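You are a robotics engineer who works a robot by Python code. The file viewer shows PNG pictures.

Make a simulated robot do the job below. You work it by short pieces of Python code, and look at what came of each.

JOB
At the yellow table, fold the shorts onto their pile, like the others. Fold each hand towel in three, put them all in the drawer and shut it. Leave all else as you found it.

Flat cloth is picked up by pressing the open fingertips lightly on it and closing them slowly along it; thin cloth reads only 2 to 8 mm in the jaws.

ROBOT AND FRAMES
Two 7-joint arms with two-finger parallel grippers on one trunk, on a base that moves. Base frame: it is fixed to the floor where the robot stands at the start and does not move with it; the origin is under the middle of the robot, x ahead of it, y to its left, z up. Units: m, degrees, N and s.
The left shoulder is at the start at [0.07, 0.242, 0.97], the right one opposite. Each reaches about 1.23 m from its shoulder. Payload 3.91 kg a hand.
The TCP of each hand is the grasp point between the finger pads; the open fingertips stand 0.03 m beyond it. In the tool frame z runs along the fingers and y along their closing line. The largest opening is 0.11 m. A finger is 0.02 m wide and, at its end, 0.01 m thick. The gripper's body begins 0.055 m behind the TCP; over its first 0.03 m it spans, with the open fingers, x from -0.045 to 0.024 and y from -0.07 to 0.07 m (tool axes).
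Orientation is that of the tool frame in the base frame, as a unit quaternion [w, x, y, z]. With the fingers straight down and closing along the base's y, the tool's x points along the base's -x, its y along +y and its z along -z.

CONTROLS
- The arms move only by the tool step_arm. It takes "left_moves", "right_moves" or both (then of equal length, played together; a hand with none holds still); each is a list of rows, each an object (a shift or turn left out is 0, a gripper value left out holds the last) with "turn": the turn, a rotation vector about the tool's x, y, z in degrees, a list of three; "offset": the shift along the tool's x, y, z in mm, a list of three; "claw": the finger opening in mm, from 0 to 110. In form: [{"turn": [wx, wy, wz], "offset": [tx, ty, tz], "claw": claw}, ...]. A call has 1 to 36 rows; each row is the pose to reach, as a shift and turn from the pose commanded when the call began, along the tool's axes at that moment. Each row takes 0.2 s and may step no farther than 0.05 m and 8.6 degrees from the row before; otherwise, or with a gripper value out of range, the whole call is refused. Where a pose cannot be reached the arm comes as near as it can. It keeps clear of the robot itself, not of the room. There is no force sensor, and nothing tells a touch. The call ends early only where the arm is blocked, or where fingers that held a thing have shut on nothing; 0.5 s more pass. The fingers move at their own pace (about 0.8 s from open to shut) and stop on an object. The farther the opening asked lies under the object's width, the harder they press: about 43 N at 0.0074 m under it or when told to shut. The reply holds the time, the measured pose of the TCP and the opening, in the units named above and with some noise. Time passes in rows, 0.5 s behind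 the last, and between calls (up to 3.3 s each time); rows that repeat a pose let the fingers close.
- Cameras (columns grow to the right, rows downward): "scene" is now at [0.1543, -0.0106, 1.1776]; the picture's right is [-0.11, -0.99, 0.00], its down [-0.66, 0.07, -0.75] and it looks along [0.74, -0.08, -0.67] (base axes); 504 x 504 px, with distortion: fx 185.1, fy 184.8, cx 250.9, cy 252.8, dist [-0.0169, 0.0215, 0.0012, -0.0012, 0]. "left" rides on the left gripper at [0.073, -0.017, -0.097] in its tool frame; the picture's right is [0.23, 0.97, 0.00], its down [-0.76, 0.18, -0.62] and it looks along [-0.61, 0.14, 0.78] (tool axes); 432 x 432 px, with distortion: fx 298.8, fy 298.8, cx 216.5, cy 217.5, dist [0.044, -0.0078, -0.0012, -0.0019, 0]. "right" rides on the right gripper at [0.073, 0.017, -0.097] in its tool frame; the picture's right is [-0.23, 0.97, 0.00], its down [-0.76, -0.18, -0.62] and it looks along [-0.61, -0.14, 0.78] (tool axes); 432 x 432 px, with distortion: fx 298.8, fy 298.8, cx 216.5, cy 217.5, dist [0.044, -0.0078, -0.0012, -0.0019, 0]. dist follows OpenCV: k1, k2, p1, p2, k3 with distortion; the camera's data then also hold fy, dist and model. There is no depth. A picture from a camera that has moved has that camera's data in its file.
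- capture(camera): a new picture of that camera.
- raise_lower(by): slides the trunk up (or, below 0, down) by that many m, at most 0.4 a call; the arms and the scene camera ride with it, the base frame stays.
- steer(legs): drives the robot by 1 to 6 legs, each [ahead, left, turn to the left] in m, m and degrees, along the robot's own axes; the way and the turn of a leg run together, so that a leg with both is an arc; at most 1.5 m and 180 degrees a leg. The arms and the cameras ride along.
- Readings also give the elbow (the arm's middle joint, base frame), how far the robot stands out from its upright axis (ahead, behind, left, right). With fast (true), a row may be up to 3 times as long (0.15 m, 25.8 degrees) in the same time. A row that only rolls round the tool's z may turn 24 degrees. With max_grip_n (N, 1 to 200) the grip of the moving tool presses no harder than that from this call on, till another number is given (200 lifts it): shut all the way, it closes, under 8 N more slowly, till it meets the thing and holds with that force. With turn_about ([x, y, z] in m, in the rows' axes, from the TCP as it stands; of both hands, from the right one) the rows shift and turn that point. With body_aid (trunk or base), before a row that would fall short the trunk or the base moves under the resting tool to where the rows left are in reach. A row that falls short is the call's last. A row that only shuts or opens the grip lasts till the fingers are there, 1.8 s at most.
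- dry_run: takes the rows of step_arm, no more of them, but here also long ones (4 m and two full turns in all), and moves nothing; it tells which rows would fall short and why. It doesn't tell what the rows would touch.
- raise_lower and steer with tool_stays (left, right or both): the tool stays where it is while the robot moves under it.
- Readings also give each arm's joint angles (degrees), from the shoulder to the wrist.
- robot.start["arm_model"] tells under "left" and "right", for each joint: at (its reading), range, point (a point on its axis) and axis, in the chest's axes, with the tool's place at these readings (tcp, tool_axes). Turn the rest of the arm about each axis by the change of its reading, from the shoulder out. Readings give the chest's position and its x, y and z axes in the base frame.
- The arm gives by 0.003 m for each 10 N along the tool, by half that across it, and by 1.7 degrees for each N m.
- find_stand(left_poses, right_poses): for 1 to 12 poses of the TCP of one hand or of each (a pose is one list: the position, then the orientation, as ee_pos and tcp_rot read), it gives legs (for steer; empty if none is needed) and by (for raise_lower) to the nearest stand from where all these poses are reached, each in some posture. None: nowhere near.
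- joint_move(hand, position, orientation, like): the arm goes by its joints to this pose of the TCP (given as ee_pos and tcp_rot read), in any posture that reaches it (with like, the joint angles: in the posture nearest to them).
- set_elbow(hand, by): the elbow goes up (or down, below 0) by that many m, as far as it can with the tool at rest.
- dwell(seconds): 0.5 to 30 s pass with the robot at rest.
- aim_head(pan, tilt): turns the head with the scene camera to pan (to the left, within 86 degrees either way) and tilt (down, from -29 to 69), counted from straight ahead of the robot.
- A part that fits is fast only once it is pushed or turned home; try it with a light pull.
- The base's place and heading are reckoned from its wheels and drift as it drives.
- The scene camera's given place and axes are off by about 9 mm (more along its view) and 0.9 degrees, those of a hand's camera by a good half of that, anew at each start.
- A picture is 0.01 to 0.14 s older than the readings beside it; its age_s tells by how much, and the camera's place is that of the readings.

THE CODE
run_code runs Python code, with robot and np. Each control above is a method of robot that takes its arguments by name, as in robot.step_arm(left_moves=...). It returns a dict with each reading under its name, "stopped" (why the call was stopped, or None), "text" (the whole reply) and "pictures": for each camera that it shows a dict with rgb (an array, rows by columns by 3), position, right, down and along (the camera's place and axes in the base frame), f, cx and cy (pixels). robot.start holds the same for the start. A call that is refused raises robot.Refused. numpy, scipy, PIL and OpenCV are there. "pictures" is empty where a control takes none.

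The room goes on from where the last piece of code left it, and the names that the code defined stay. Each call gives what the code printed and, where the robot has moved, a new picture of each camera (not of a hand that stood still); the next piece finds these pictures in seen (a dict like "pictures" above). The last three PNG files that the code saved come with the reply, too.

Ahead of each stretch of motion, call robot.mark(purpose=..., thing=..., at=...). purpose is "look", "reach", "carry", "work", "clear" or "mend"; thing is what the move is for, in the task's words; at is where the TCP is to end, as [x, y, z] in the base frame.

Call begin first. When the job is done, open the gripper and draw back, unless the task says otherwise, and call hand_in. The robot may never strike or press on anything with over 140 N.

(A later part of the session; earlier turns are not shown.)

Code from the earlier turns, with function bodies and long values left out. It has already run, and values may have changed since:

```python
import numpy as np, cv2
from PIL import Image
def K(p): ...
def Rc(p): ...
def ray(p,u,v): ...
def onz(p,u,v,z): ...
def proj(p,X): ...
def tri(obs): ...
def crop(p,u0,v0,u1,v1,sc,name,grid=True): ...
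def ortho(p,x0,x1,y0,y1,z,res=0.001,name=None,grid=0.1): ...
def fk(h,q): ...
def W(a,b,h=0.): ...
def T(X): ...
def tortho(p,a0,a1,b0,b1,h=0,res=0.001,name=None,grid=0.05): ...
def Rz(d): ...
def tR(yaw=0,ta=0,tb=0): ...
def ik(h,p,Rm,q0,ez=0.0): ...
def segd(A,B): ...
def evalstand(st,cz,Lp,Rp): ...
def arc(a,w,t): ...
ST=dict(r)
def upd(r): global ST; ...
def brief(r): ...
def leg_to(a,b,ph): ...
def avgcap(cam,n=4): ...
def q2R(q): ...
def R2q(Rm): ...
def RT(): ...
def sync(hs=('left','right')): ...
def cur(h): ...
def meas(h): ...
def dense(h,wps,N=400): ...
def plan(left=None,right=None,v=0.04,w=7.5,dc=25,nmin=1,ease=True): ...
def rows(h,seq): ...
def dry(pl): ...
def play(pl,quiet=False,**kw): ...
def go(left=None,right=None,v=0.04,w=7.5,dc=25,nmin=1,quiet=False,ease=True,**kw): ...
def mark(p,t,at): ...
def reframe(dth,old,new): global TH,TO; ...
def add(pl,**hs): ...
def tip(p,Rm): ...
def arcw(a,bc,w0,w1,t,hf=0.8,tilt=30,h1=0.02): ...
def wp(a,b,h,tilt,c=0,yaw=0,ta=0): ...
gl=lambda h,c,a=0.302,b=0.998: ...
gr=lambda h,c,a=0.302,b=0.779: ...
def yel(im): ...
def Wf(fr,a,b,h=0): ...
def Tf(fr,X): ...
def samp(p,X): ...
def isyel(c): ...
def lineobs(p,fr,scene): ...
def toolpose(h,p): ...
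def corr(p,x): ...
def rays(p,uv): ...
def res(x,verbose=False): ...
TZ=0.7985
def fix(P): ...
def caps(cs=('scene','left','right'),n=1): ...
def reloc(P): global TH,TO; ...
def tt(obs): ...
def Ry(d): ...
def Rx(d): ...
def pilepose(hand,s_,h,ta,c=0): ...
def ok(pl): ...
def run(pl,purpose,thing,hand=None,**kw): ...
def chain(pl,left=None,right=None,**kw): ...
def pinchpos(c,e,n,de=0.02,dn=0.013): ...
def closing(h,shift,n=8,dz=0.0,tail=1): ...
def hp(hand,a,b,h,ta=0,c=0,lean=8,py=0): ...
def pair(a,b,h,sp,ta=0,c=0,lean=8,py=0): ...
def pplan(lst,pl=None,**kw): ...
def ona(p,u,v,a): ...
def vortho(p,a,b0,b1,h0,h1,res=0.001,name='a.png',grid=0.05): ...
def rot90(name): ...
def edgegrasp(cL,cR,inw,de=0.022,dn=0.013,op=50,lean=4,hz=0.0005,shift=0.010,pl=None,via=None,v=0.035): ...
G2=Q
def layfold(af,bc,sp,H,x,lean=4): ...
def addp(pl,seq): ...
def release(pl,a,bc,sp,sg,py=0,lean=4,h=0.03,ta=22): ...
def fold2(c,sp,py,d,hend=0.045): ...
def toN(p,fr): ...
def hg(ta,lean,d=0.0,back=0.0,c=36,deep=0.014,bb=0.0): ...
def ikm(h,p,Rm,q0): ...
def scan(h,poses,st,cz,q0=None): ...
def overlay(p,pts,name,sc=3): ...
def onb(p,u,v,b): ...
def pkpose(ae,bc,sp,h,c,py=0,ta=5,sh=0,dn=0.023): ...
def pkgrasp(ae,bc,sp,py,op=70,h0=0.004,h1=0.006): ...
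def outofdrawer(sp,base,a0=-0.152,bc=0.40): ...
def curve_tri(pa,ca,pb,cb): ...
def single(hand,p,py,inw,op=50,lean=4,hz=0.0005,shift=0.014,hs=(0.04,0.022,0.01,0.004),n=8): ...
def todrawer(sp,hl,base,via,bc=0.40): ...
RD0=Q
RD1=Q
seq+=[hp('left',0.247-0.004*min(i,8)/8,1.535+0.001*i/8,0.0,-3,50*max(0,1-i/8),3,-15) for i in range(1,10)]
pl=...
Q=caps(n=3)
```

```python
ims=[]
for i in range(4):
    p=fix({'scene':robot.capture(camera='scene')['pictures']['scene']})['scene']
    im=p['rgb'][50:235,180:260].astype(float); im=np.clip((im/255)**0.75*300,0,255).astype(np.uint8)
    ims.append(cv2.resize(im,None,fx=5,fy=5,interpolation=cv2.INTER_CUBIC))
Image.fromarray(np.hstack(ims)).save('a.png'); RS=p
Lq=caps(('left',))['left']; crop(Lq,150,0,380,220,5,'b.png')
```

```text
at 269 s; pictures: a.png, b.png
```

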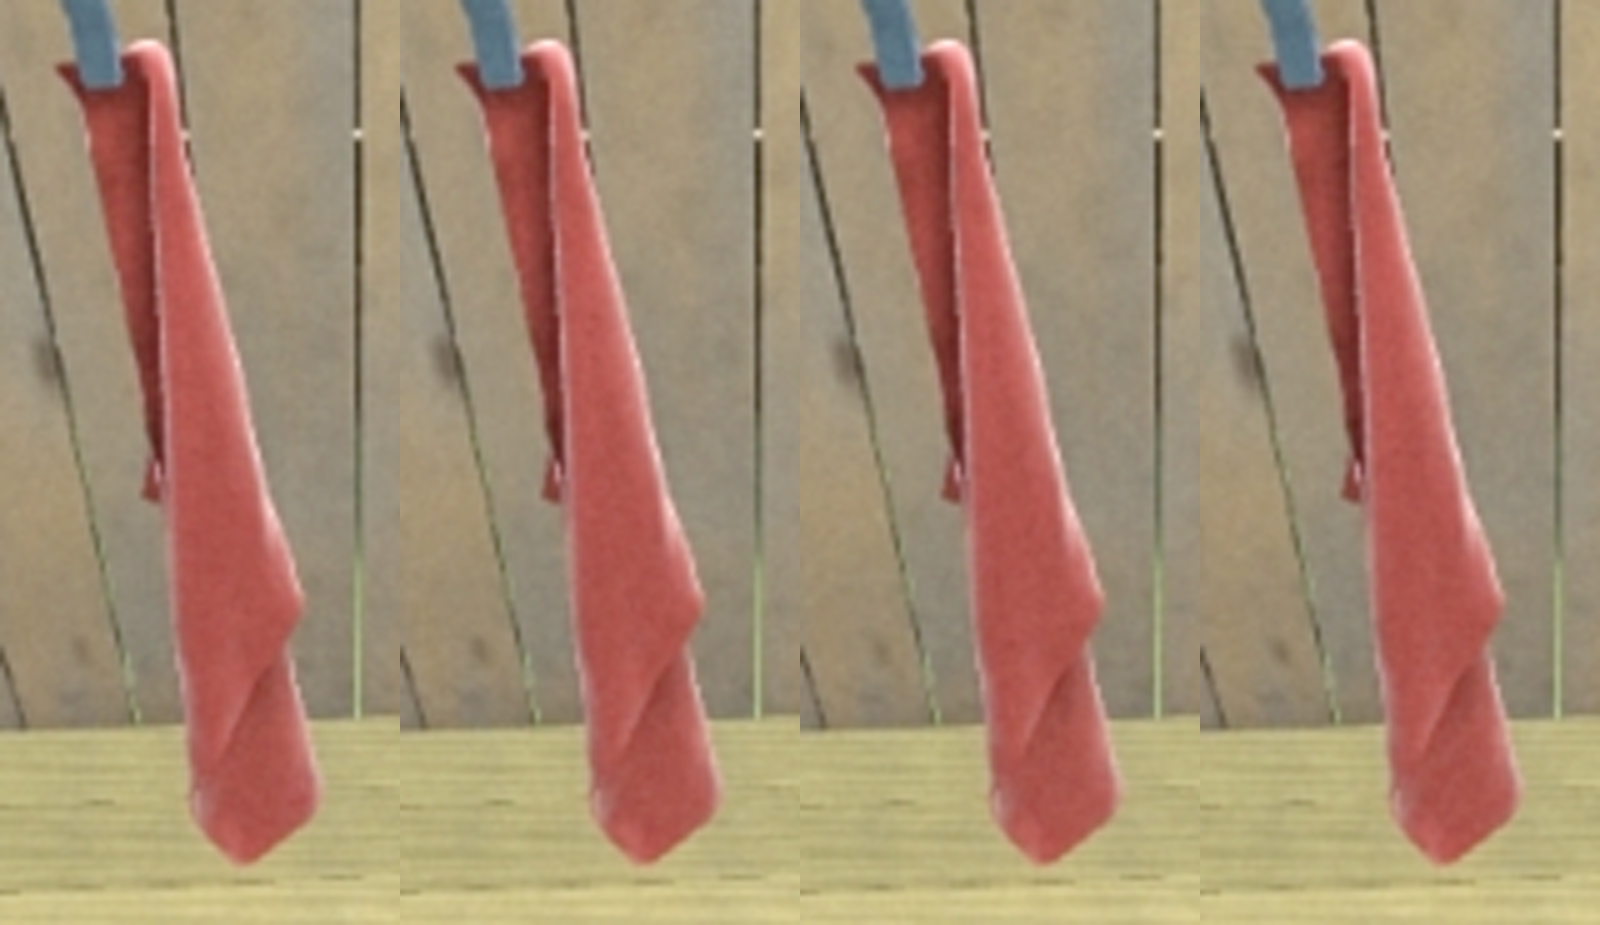

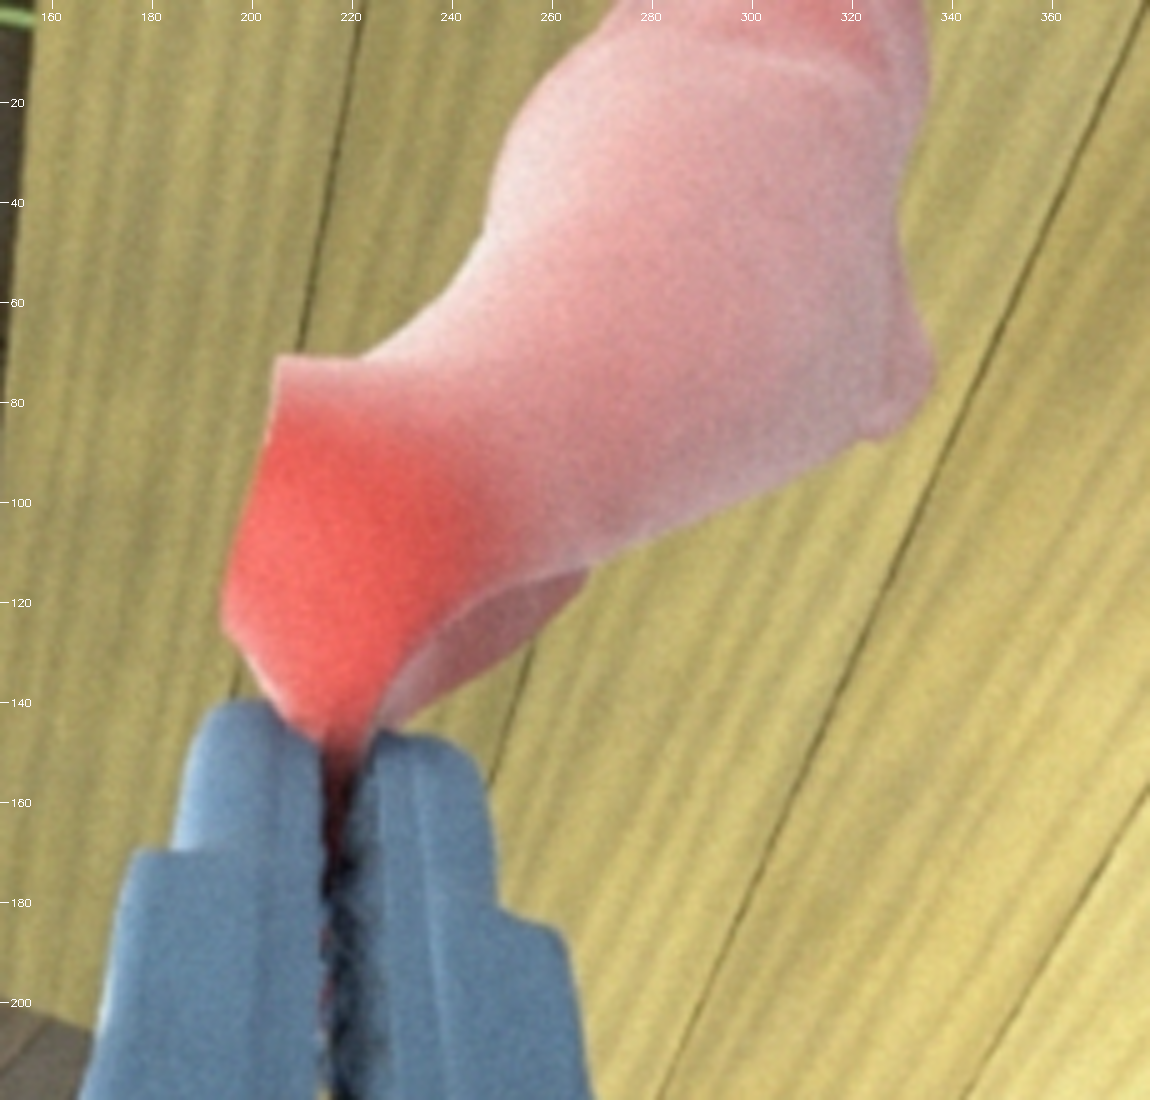

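```python
pL,RL=cur('left'); tipL=pL+0.03*RL[:,2]
def rollL(deg,tp):
    Rm=RL@Rz(-deg); return (tip(tp,Rm),Rm,0)
pl=plan(left=[rollL(65,[0.40,1.44,0.64]),rollL(130,[0.40,1.44,0.65])],
        right=[hp('right',0.27,1.20,0.24,0,50,40,-20),hp('right',0.29,1.32,0.19,0,44,72,-42)],v=0.04,w=8.3)
run(pl,'reach','red hand towel','right')
```

```text
left [0.3898 1.4458 0.6785] w 0.0031 q [117.1, 31.0, -91.0, 89.3, -81.1, 90.9, 98.1] elb [0.05 1.86 0.74]
right [0.2705 1.3009 0.1994] w 0.044 q [30.1, 44.5, -49.0, 120.9, -145.8, 31.3, 18.3] elb [-0.15  0.77  0.18]
base [-0.446  1.365] 0.4 chest z 1.3191 t 273.5 stopped None
at 274 s; pictures: scene, right, left
```

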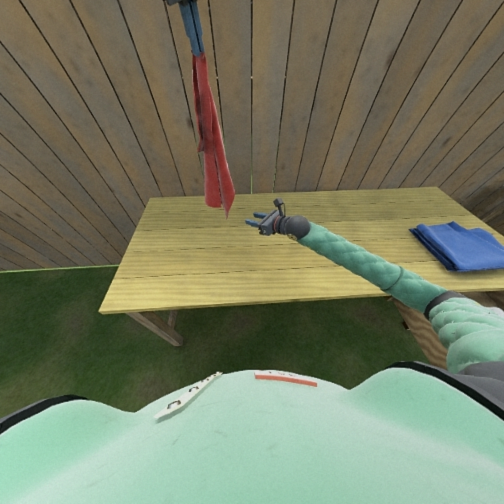

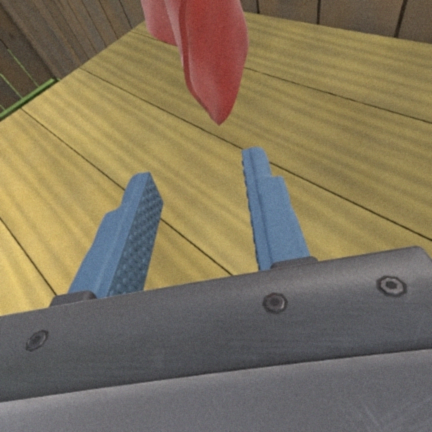

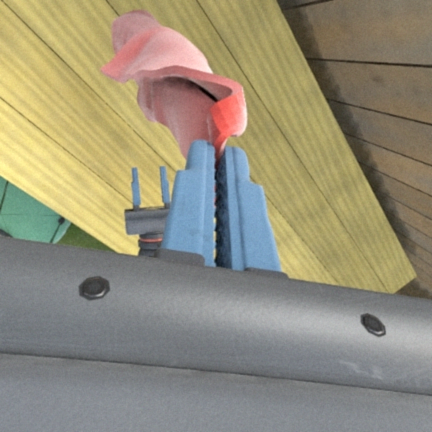

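```python
Q=caps(n=3); Q=caps(n=3); RD3=Q
def bright(p,g=0.75,k=300):
    q=dict(p); q['rgb']=np.clip((p['rgb']/255.)**g*k,0,255).astype(np.uint8); return q
crop(bright(Q['scene']),170,45,270,235,7,'a.png'); crop(bright(Q['right'],.9,330),110,0,290,150,7,'b.png'); crop(Q['left'],70,0,270,190,6,'c.png')
```

```text
at 277 s; pictures: a.png, b.png, c.png
```

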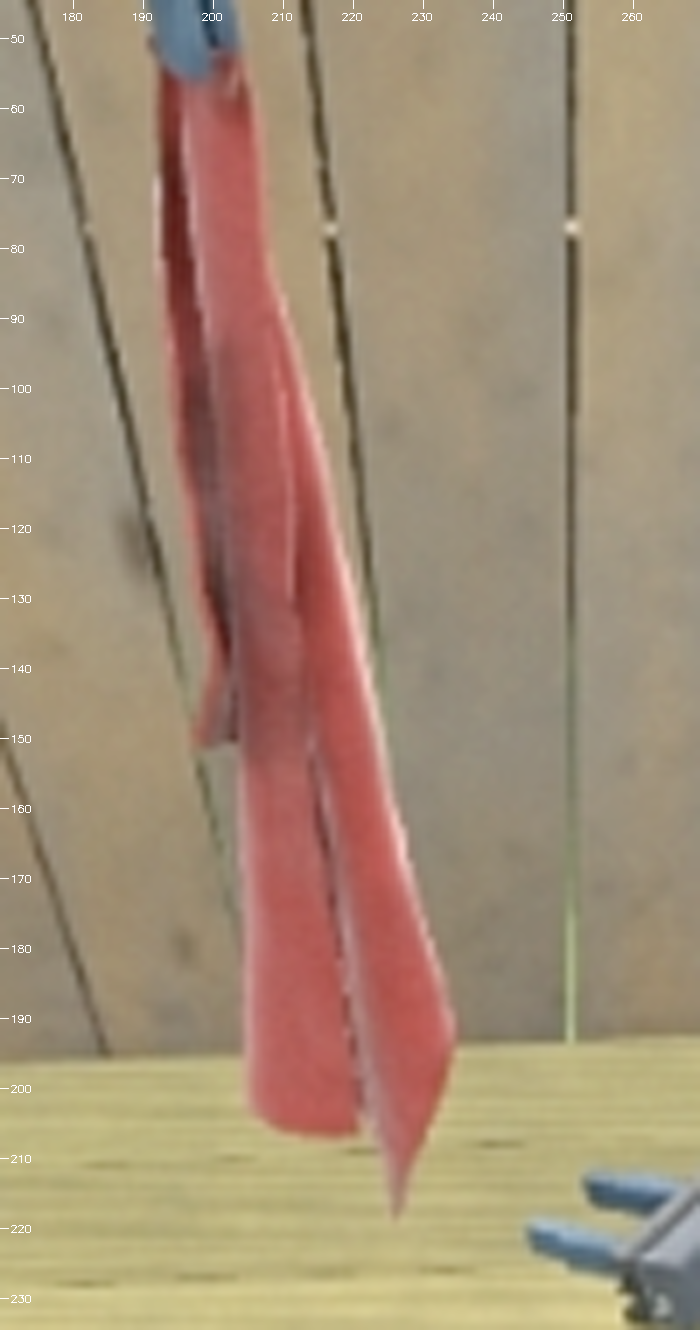

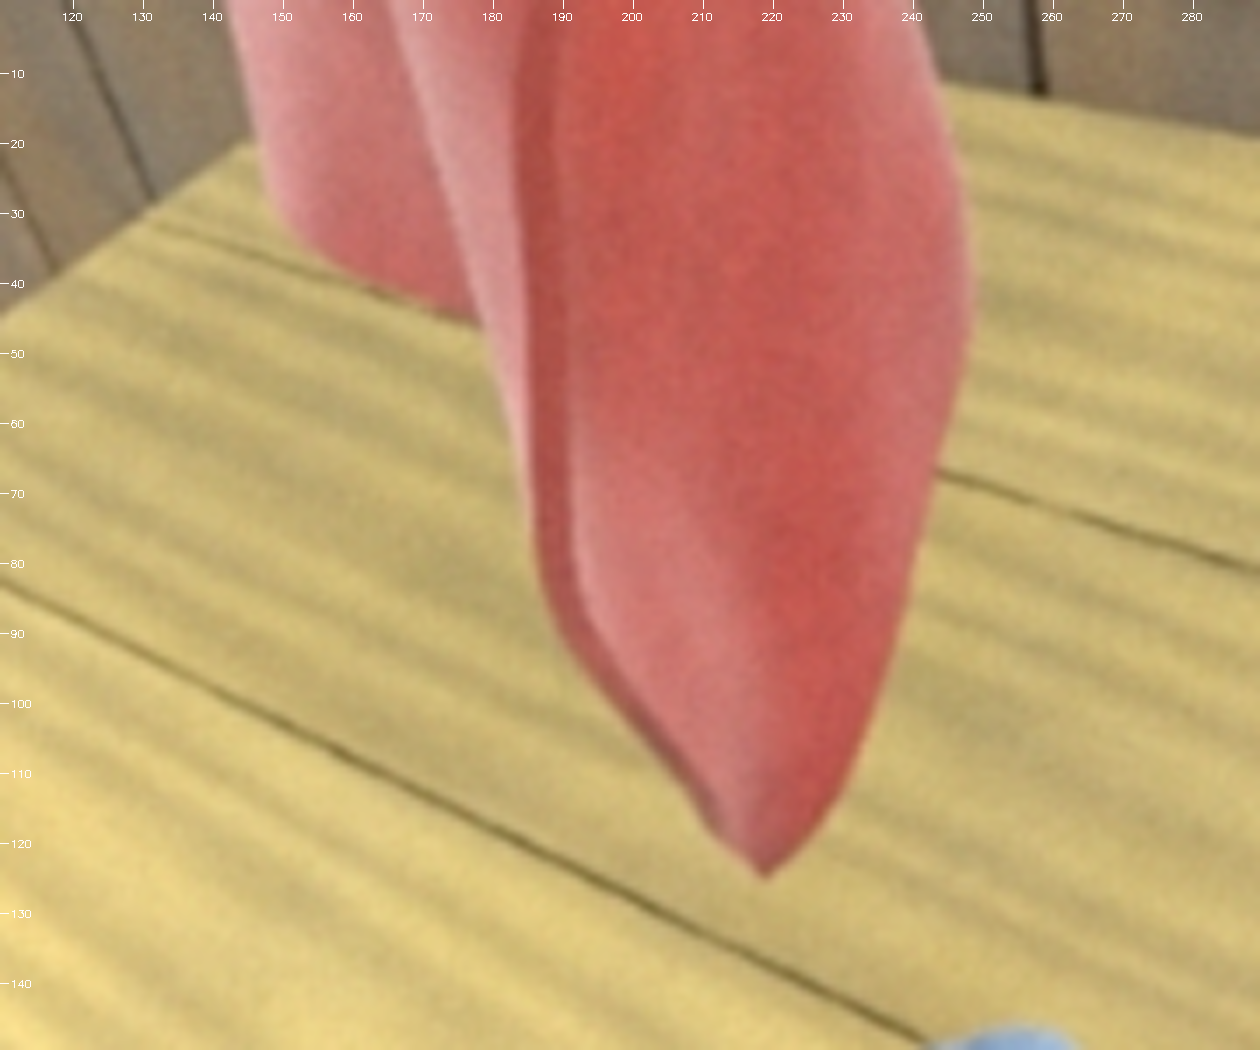

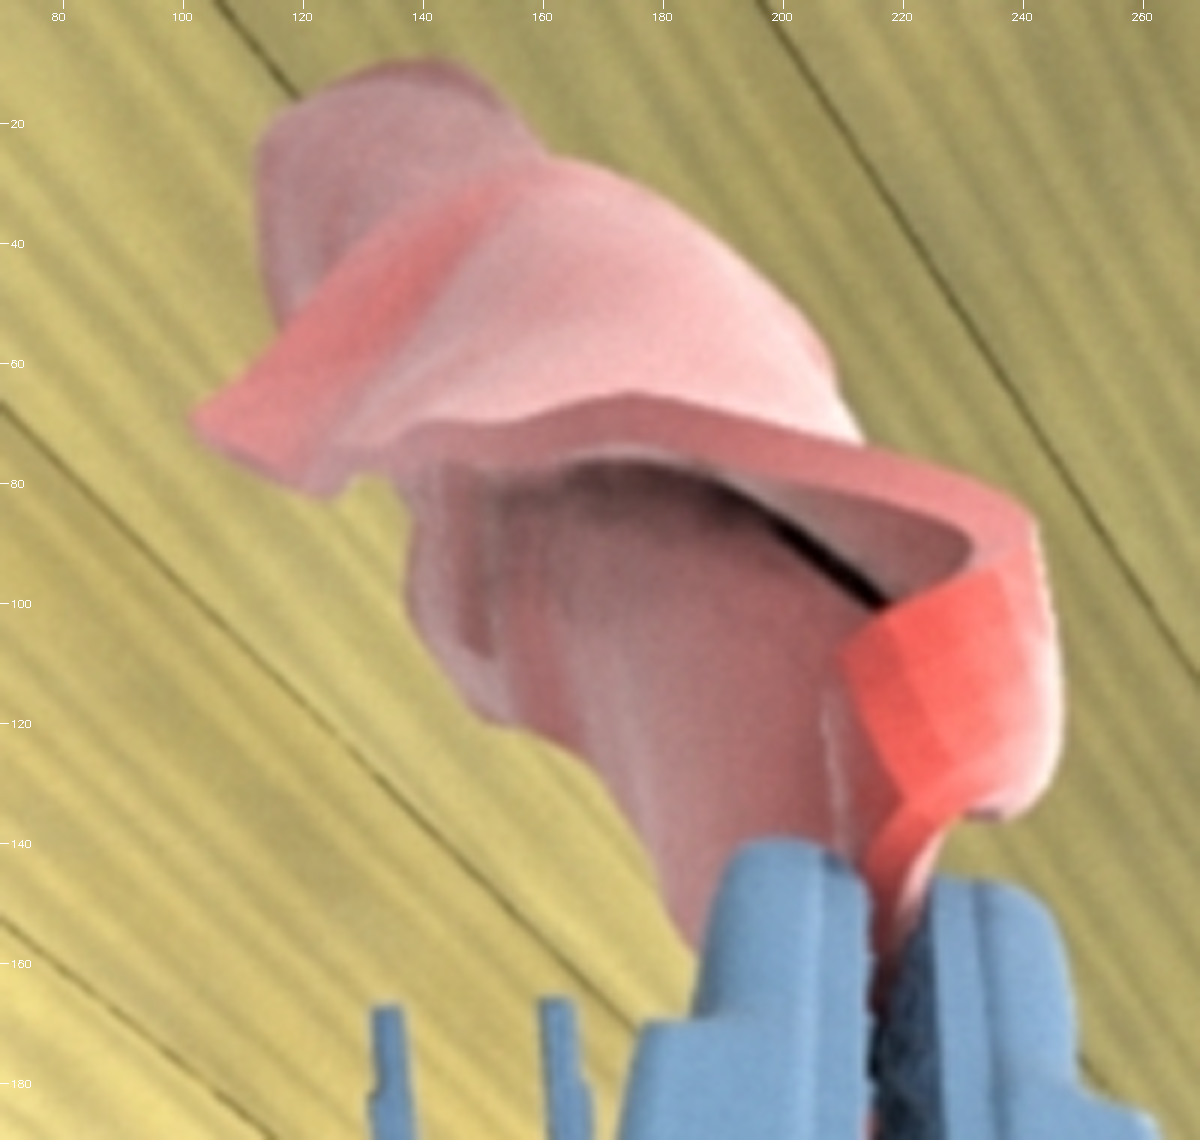

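```python
print('S',tt([(Q['scene'],197.2,151.2),(Q['left'],101.5,69)]))
print('S alt',tt([(Q['scene'],197.2,151.2),(Q['left'],122,82)]))
print('S2',tt([(Q['scene'],203,150.5),(Q['left'],122,82)]))
print('low',tt([(Q['scene'],226,219),(Q['right'],219,125)]))
print('bend',tt([(Q['scene'],222,205),(Q['right'],188,85)]))
print(curve_tri(Q['scene'],[(193,70),(193.5,90),(196,110),(199,130),(200.5,138),(199.5,145)],Q['left'],[(240,90),(220,78),(175,70),(155,74),(140,74),(128,76),(122,82),(110,75),(101.5,69)]))
crop(bright(Q['scene']),185,120,225,165,24,'a.png')
```

```text
S (array([0.376, 1.497, 0.425]), [array([ 0.3, -0. ]), array([-1. , -0.8])])
S alt (array([0.38 , 1.487, 0.425]), [array([ 3.3, -0.7]), array([-10.7,  -7.8])])
S2 (array([0.382, 1.477, 0.424]), [array([ 0.5, -0.1]), array([-1.4, -1.1])])
low (array([0.393, 1.434, 0.096]), [array([-0., -0.]), array([-0. ,  0.1])])
bend (array([0.384, 1.44 , 0.166]), [array([1. , 3.8]), array([  0.7, -22.9])])
[[0.424 1.47  0.616 0.3  ]
 [0.412 1.477 0.578 0.   ]
 [0.402 1.48  0.533 0.1  ]
 [0.391 1.48  0.484 0.   ]
 [0.384 1.48  0.462 0.   ]
 [0.38  1.487 0.443 0.2  ]]
at 277 s; pictures: a.png
```

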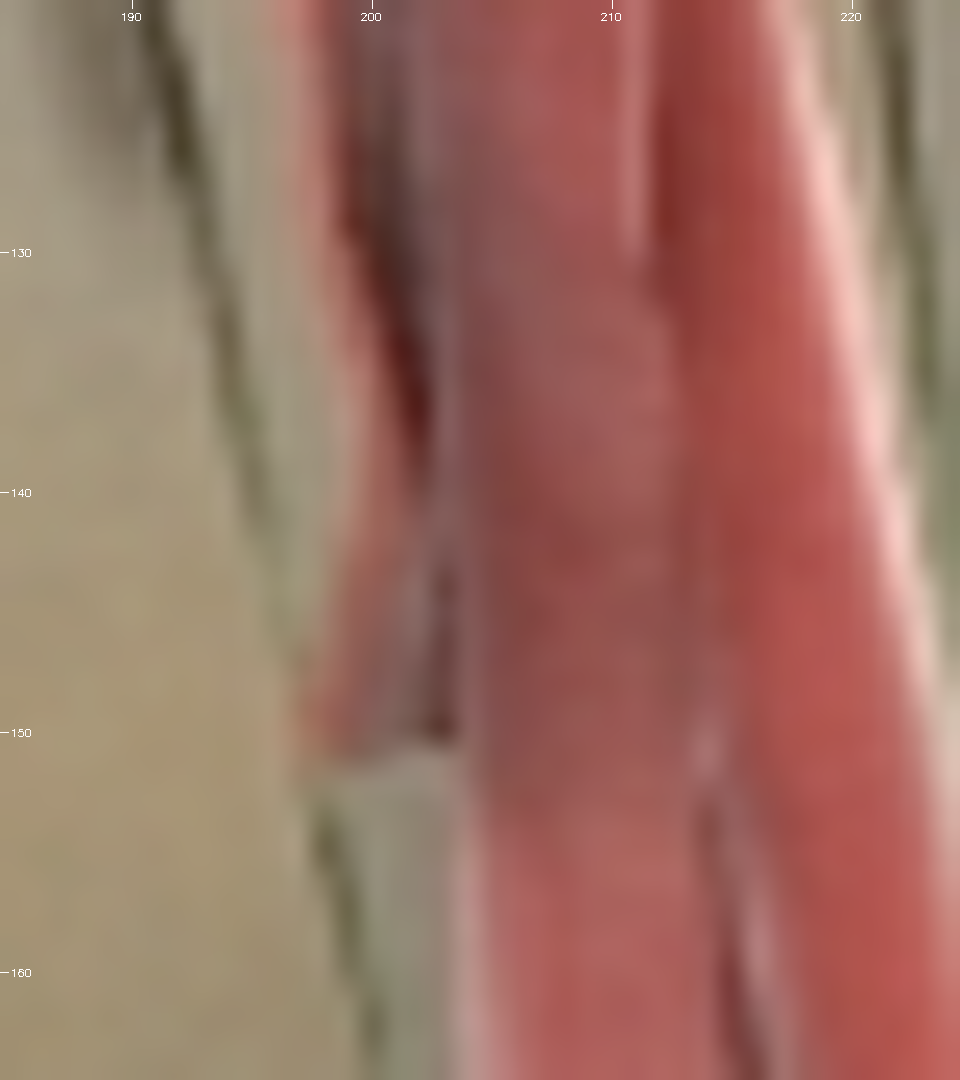

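```python
def lp(a,b,h,yaw,ta=0,tb=0,c=0): return wp(a,b,h,tb,c,yaw=yaw,ta=ta)
Lw=[lp(0.55,1.43,0.62,220,18),lp(0.61,1.43,0.56,220,18),lp(0.46,1.43,0.41,222,12),lp(0.30,1.43,0.25,232,6),lp(0.20,1.34,0.14,248,3),lp(0.13,1.21,0.035,262,0)]
Rw=[hp('right',0.25,1.17,0.22,0,48,45,-25),hp('right',0.24,1.02,0.24,0,50,18,-10),hp('right',0.24,0.95,0.22,0,50,6,0),hp('right',0.23,0.93,0.20,0,50,4,0),hp('right',0.21,0.92,0.18,0,50,4,0),hp('right',0.19,0.92,0.16,0,50,4,0)]
pl=plan(left=Lw,right=Rw,v=0.034,w=8.3)
run(pl,'work','red hand towel')
Q=caps(n=3); RD4=Q
tortho(Q['scene'],0.0,0.74,1.0,1.75,0.008,0.0007,'a.png',0.05);
```

```text
left [0.1295 1.2122 0.0659] w 0.0031 q [64.9, 14.9, -92.4, 105.9, -116.2, 88.0, 173.2] elb [0.1  1.72 0.29]
right [0.1893 0.9196 0.1902] w 0.0499 q [58.2, 75.1, -69.0, 116.7, -98.7, 81.9, -49.0] elb [-0.22  0.61  0.44]
base [-0.446  1.365] 0.4 chest z 1.3182 t 284.8 stopped None
at 285 s; pictures: scene, right, left, a.png
```

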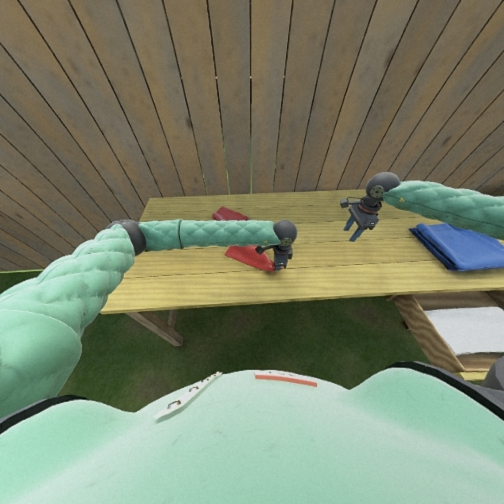

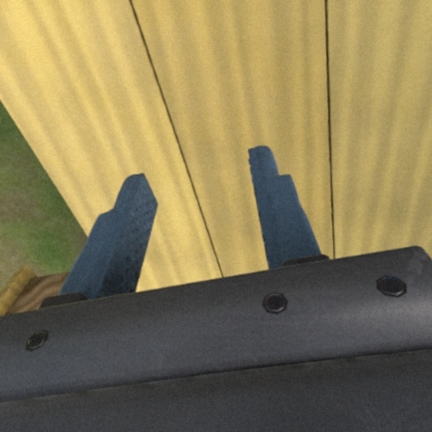

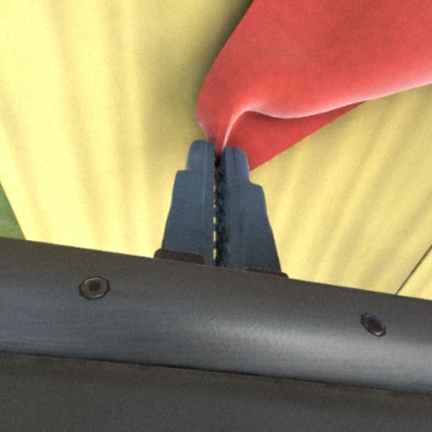

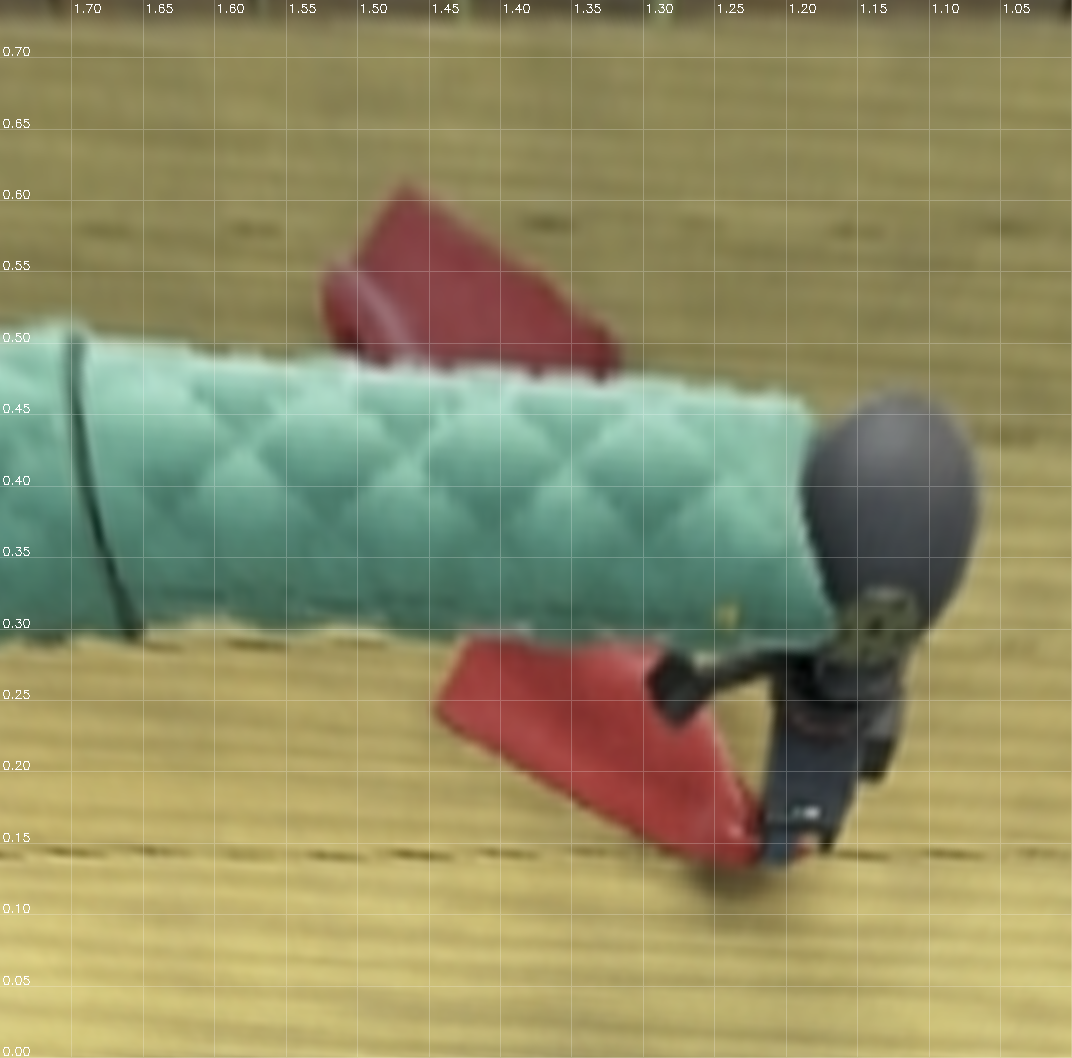

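```python
pl=add({},left=[lp(0.128,1.205,0.028,260,c=0),lp(0.127,1.203,0.028,259,c=16),lp(0.126,1.201,0.034,258,c=34),lp(0.126,1.20,0.055,256,c=46),lp(0.13,1.205,0.085,250,c=50)])
run(pl,'clear','red hand towel',quiet=True)
pl=plan(left=[lp(0.16,1.29,0.13,190,c=50),lp(0.21,1.38,0.13,125,c=50),hp('left',0.245,1.425,0.10,0,50,4,-25)],
        right=[hp('right',0.17,0.99,0.15,0,50,4,-6),hp('right',0.15,1.08,0.13,0,50,4,-14),hp('right',0.135,1.18,0.10,0,50,4,-22)],v=0.035,w=15)
run(pl,'reach','red hand towel',fast=True)
Q=caps(n=3); RD5=Q
tortho(Q['scene'],0.0,0.74,1.0,1.75,0.008,0.0007,'a.png',0.05);
tortho(Q['left'],0.14,0.40,1.32,1.54,0.004,0.0003,'b.png',0.02);
tortho(Q['right'],0.04,0.30,1.10,1.32,0.008,0.0003,'c.png',0.02);
```

```text
14 rows: left hand would fall short: row 14 (row 14: joint 6, 7 at its end (1 is at the shoulder); short by 0.001 m and 127.0 degrees; another posture of the arm reaches the last pose; with body_aid the robot looks for a place from which the rows are in reach)
Traceback (most recent call last):
  File "code90", line 6, in <module>
    run(pl,'reach','red hand towel',fast=True)
    ~~~^^^^^^^^^^^^^^^^^^^^^^^^^^^^^^^^^^^^^^^
  File "code30", line 9, in run
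    if not ok(pl): raise RuntimeError('dry run failed')
                   ^^^^^^^^^^^^^^^^^^^^^^^^^^^^^^^^^^^^
RuntimeError: dry run failed
at 286 s; pictures: scene, left
```

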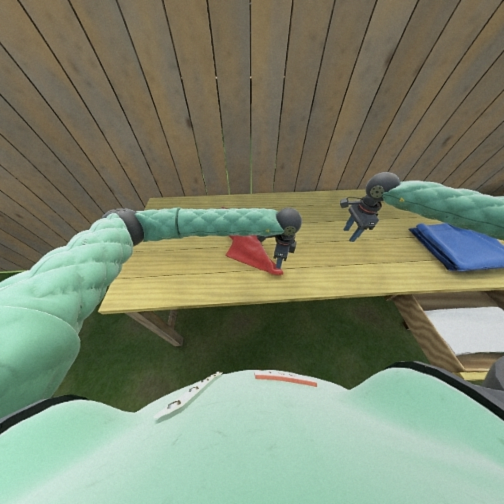

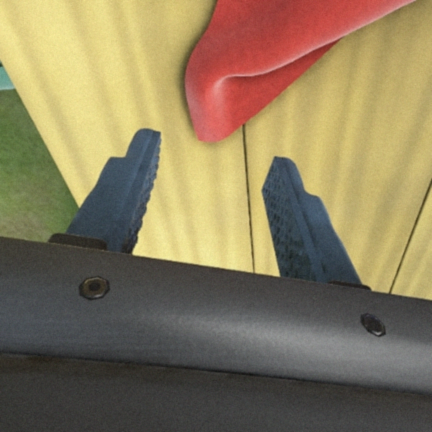

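```python
RK=caps(('left',),n=3)['left']
pl=plan(left=[lp(0.16,1.29,0.13,190,c=50),lp(0.21,1.38,0.13,130,c=50),hp('left',0.245,1.425,0.10,0,50,4,-15)],
        right=[hp('right',0.17,0.99,0.15,0,50,4,-6),hp('right',0.15,1.08,0.13,0,50,4,-14),hp('right',0.135,1.17,0.10,0,50,4,-22)],v=0.035,w=15)
run(pl,'reach','red hand towel',fast=True)
Q=caps(n=3); RD5=Q
tortho(Q['scene'],0.0,0.74,1.0,1.75,0.008,0.0007,'a.png',0.05);
tortho(Q['left'],0.14,0.40,1.32,1.54,0.004,0.0003,'b.png',0.02);
tortho(RK,0.04,0.30,1.14,1.36,0.008,0.0003,'c.png',0.02);
```

```text
left [0.2449 1.4296 0.1303] w 0.0505 q [81.9, 35.8, -101.6, 108.3, -99.7, 73.2, -31.8] elb [0.07 1.9  0.45]
right [0.1335 1.1701 0.1303] w 0.0499 q [55.0, 55.0, -74.3, 126.8, -114.2, 86.7, 1.5] elb [-0.09  0.7   0.33]
base [-0.446  1.365] 0.4 chest z 1.3184 t 289.4 stopped None
at 289 s; pictures: scene, right, left, a.png, b.png, c.png
```

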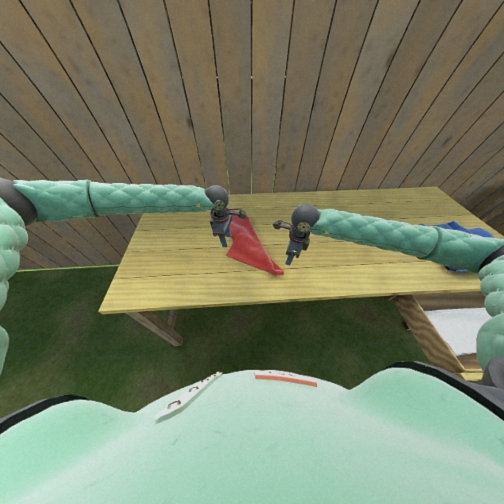

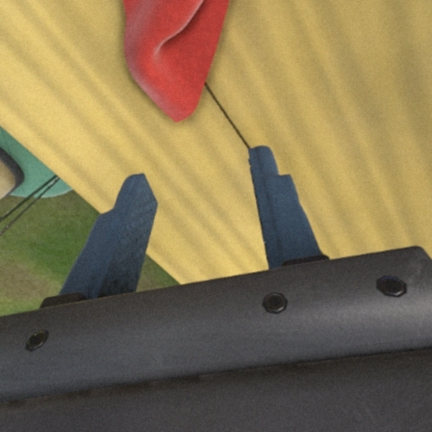

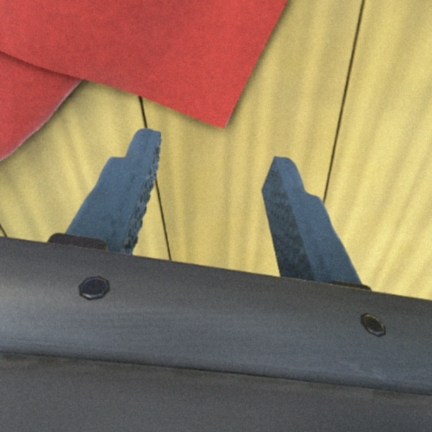

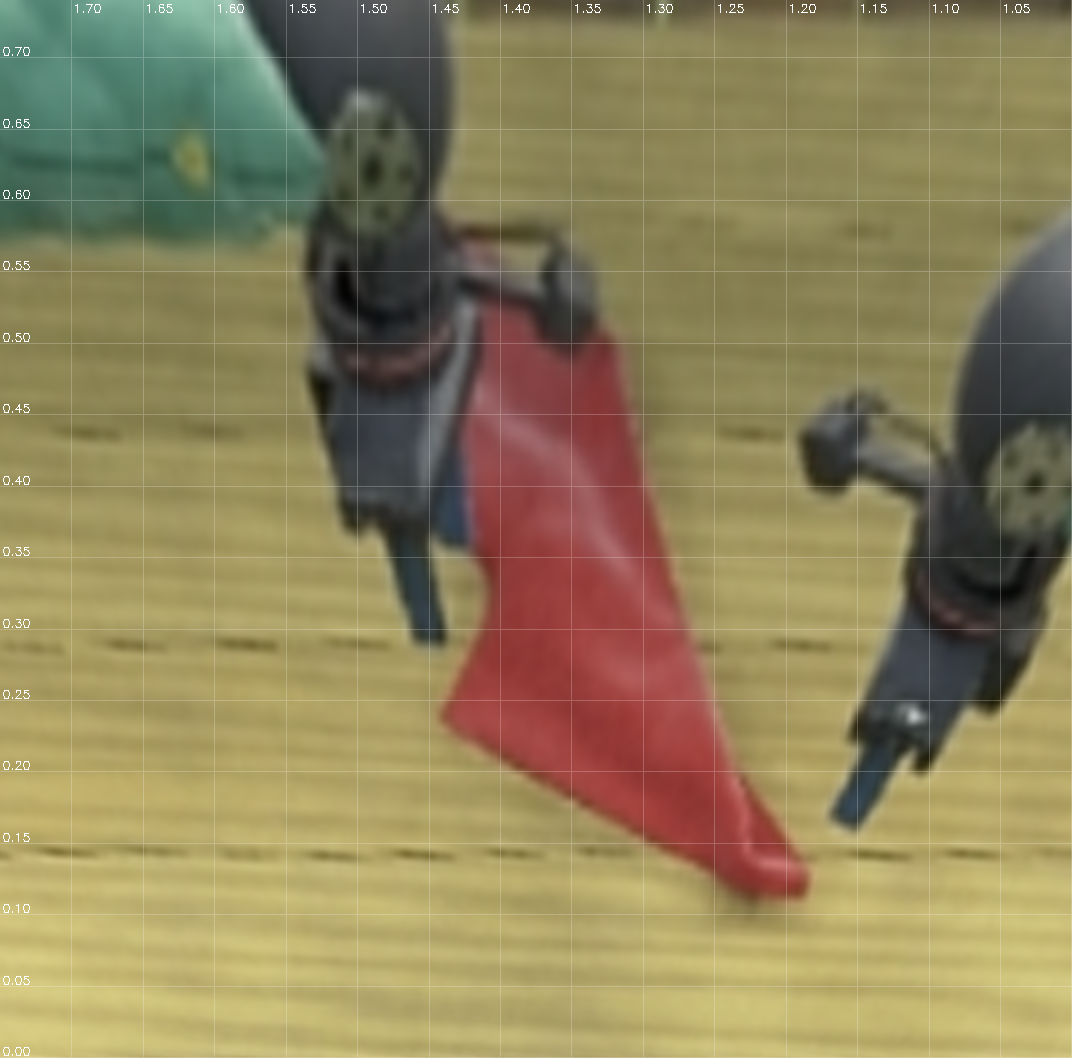

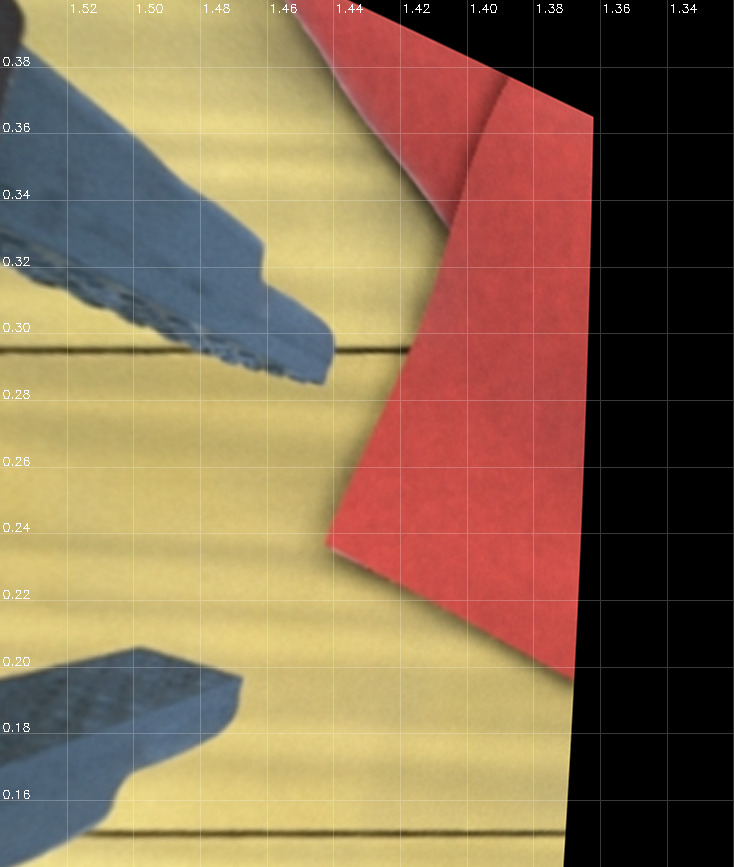

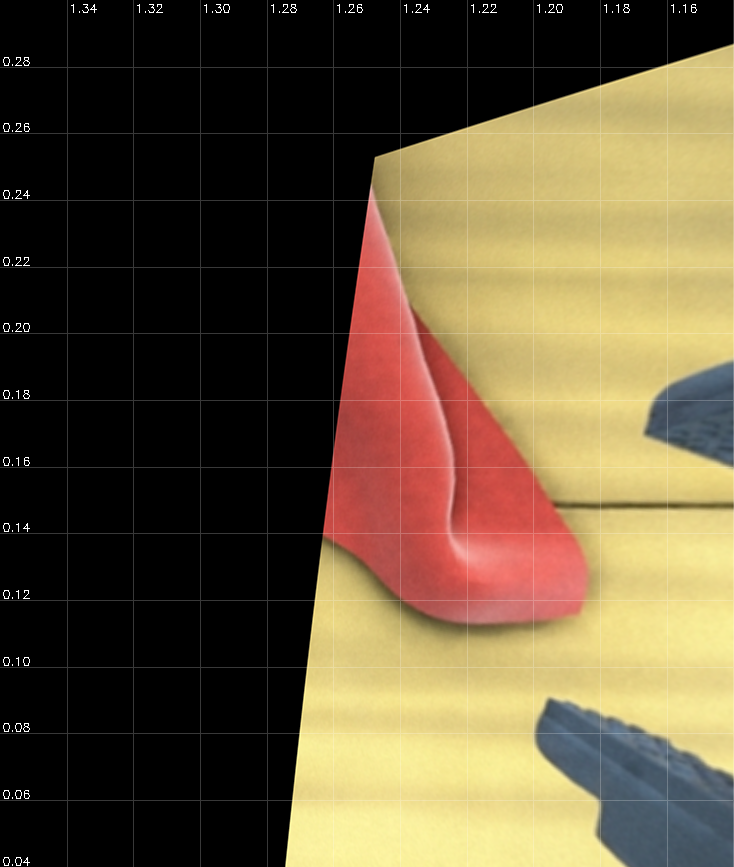

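```python
pl=plan(left=[hp('left',0.238,1.4175,0.04,0,50,4,-28.5)],right=[hp('right',0.124,1.206,0.04,0,46,4,-8)],v=0.03)
hs=(0.022,0.01,0.004)
add(pl,left=single('left',(0.238,1.4175),-28.5,+1,hs=hs),right=single('right',(0.124,1.206),-8,+1,op=46,shift=0.008,hs=hs))
run(pl,'reach','red hand towel')
assert min(ST['left_gripper_width'],ST['right_gripper_width'])>0.002
lst=[pair(0.21,1.305,0.10,0.242,0,0,4,-22),pair(0.32,1.28,0.36,0.245,6,0,4,-10),pair(0.44,1.22,0.57,0.248,15,0,4,0)]
run(pplan(lst,v=0.04),'carry','red hand towel')
Q=caps(); Q=caps(); vortho(Q['scene'],0.445,1.0,1.45,0,0.66,0.0007)
```

```text
left [0.2508 1.4154 0.0349] w 0.0034 q [76.7, 31.7, -105.0, 101.2, -103.5, 68.2, -46.3] elb [0.08 1.87 0.4 ]
right [0.1302 1.2053 0.0347] w 0.0062 q [50.9, 49.8, -79.7, 120.7, -121.4, 81.5, -11.8] elb [-0.08  0.74  0.29]
base [-0.446  1.365] 0.4 chest z 1.3184 t 293.0 stopped None
left [0.432  1.3486 0.5992] w 0.0031 q [108.5, 21.9, -87.6, 82.7, -85.8, 90.2, -29.8] elb [0.11 1.78 0.69]
right [0.4318 1.0957 0.5991] w 0.0043 q [93.3, 43.1, -64.6, 89.6, -96.8, 104.2, -45.6] elb [0.04 0.78 0.56]
base [-0.446  1.365] 0.4 chest z 1.3181 t 297.8 stopped None
at 303 s; pictures: scene, right, left, a.png
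```

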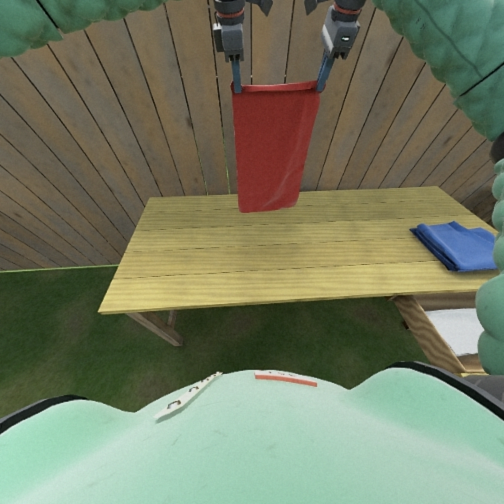

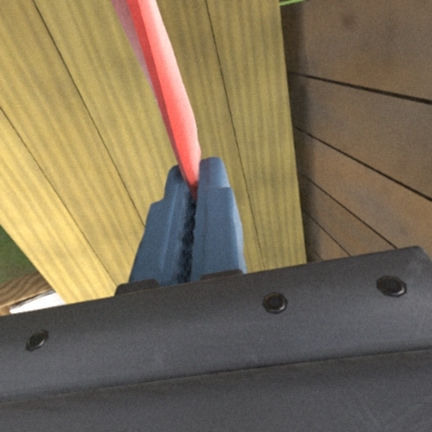

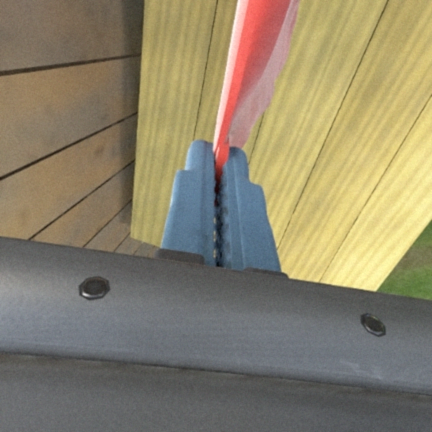

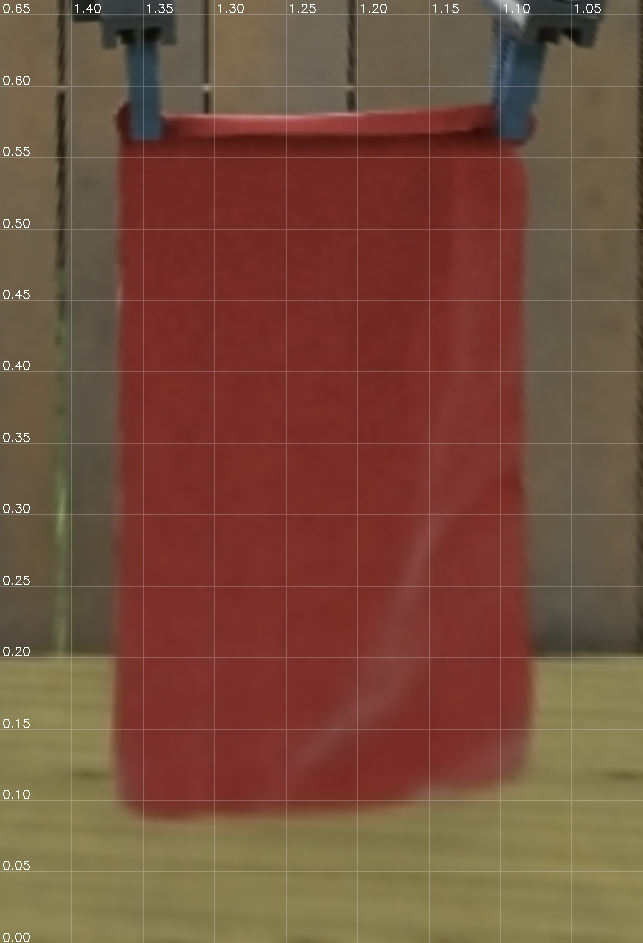

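```python
import inspect
Q=caps()
from PIL import Image
Image.fromarray(Q['scene']['rgb']).resize((1008,1008)).save('s.png')
print(brief(ST))
```

```text
left [0.432  1.3486 0.5992] w 0.0031 q [108.5, 21.9, -87.6, 82.7, -85.8, 90.2, -29.8] elb [0.11 1.78 0.69]
right [0.4318 1.0957 0.5991] w 0.0043 q [93.3, 43.1, -64.6, 89.6, -96.8, 104.2, -45.6] elb [0.04 0.78 0.56]
base [-0.446  1.365] 0.4 chest z 1.3181 t 297.8 stopped None
None
at 303 s; pictures: s.png
```

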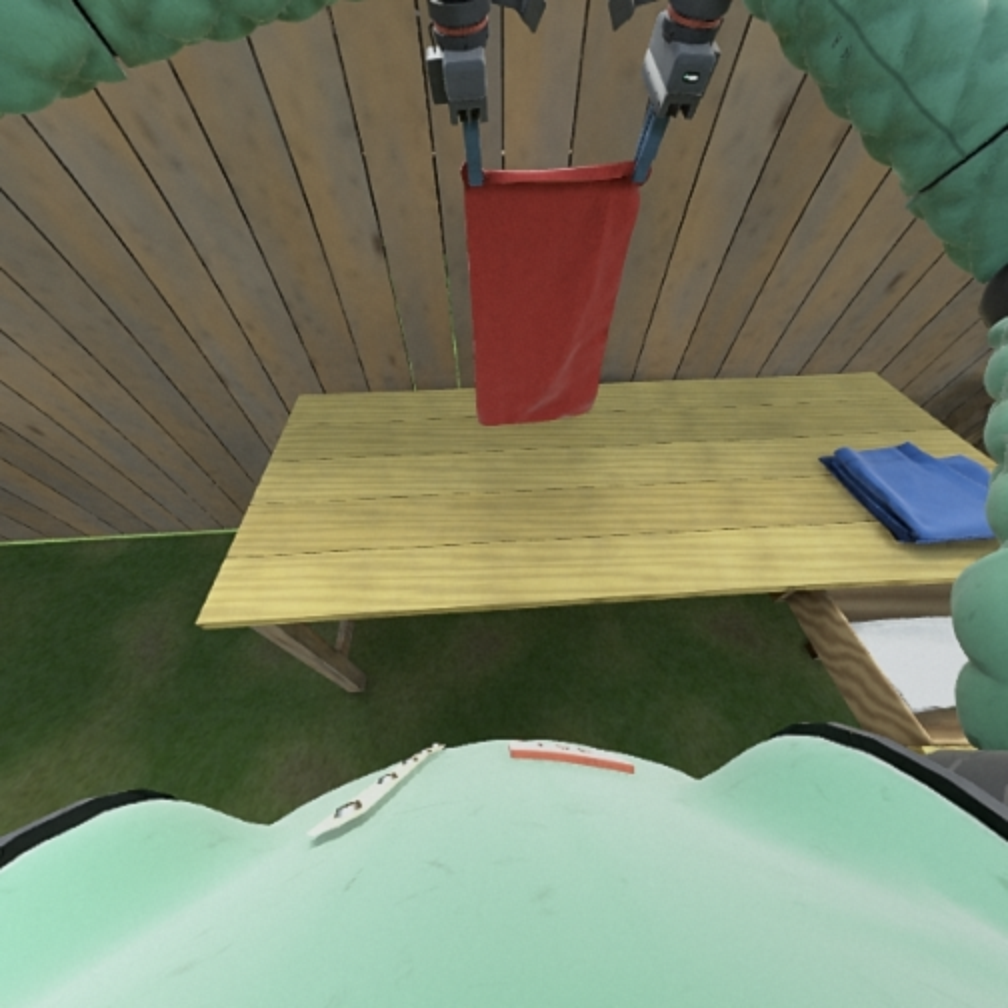

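```python
sp=0.248
pl=layfold(0.50,1.17,sp,0.48,0.342,lean=4)
if not ok(pl):
    pl=layfold(0.50,1.17,sp,0.48,0.342,lean=6); LEAN=6
else: LEAN=4
print('lean',LEAN)
run(pl,'work','red hand towel: lay down and fold the first third')
Q=caps(n=3)
tortho(Q['scene'],0.05,0.62,0.89,1.45,0.004,0.0006,'o.png',0.05)
brief(ST)
```

```text
lean 4
left [0.2854 1.2985 0.0572] w 0.0031 q [76.0, 17.6, -100.3, 82.5, -80.1, 79.6, -26.8] elb [0.13 1.74 0.39]
right [0.2847 1.0462 0.0573] w 0.0043 q [61.2, 50.3, -78.9, 92.0, -91.5, 92.7, -48.3] elb [-0.04  0.73  0.35]
base [-0.446  1.365] 0.4 chest z 1.3177 t 309.4 stopped None
left [0.2854 1.2985 0.0572] w 0.0031 q [76.0, 17.6, -100.3, 82.5, -80.1, 79.6, -26.8] elb [0.13 1.74 0.39]
right [0.2847 1.0462 0.0573] w 0.0043 q [61.2, 50.3, -78.9, 92.0, -91.5, 92.7, -48.3] elb [-0.04  0.73  0.35]
base [-0.446  1.365] 0.4 chest z 1.3177 t 309.4 stopped None
at 309 s; pictures: scene, right, left, o.png
```

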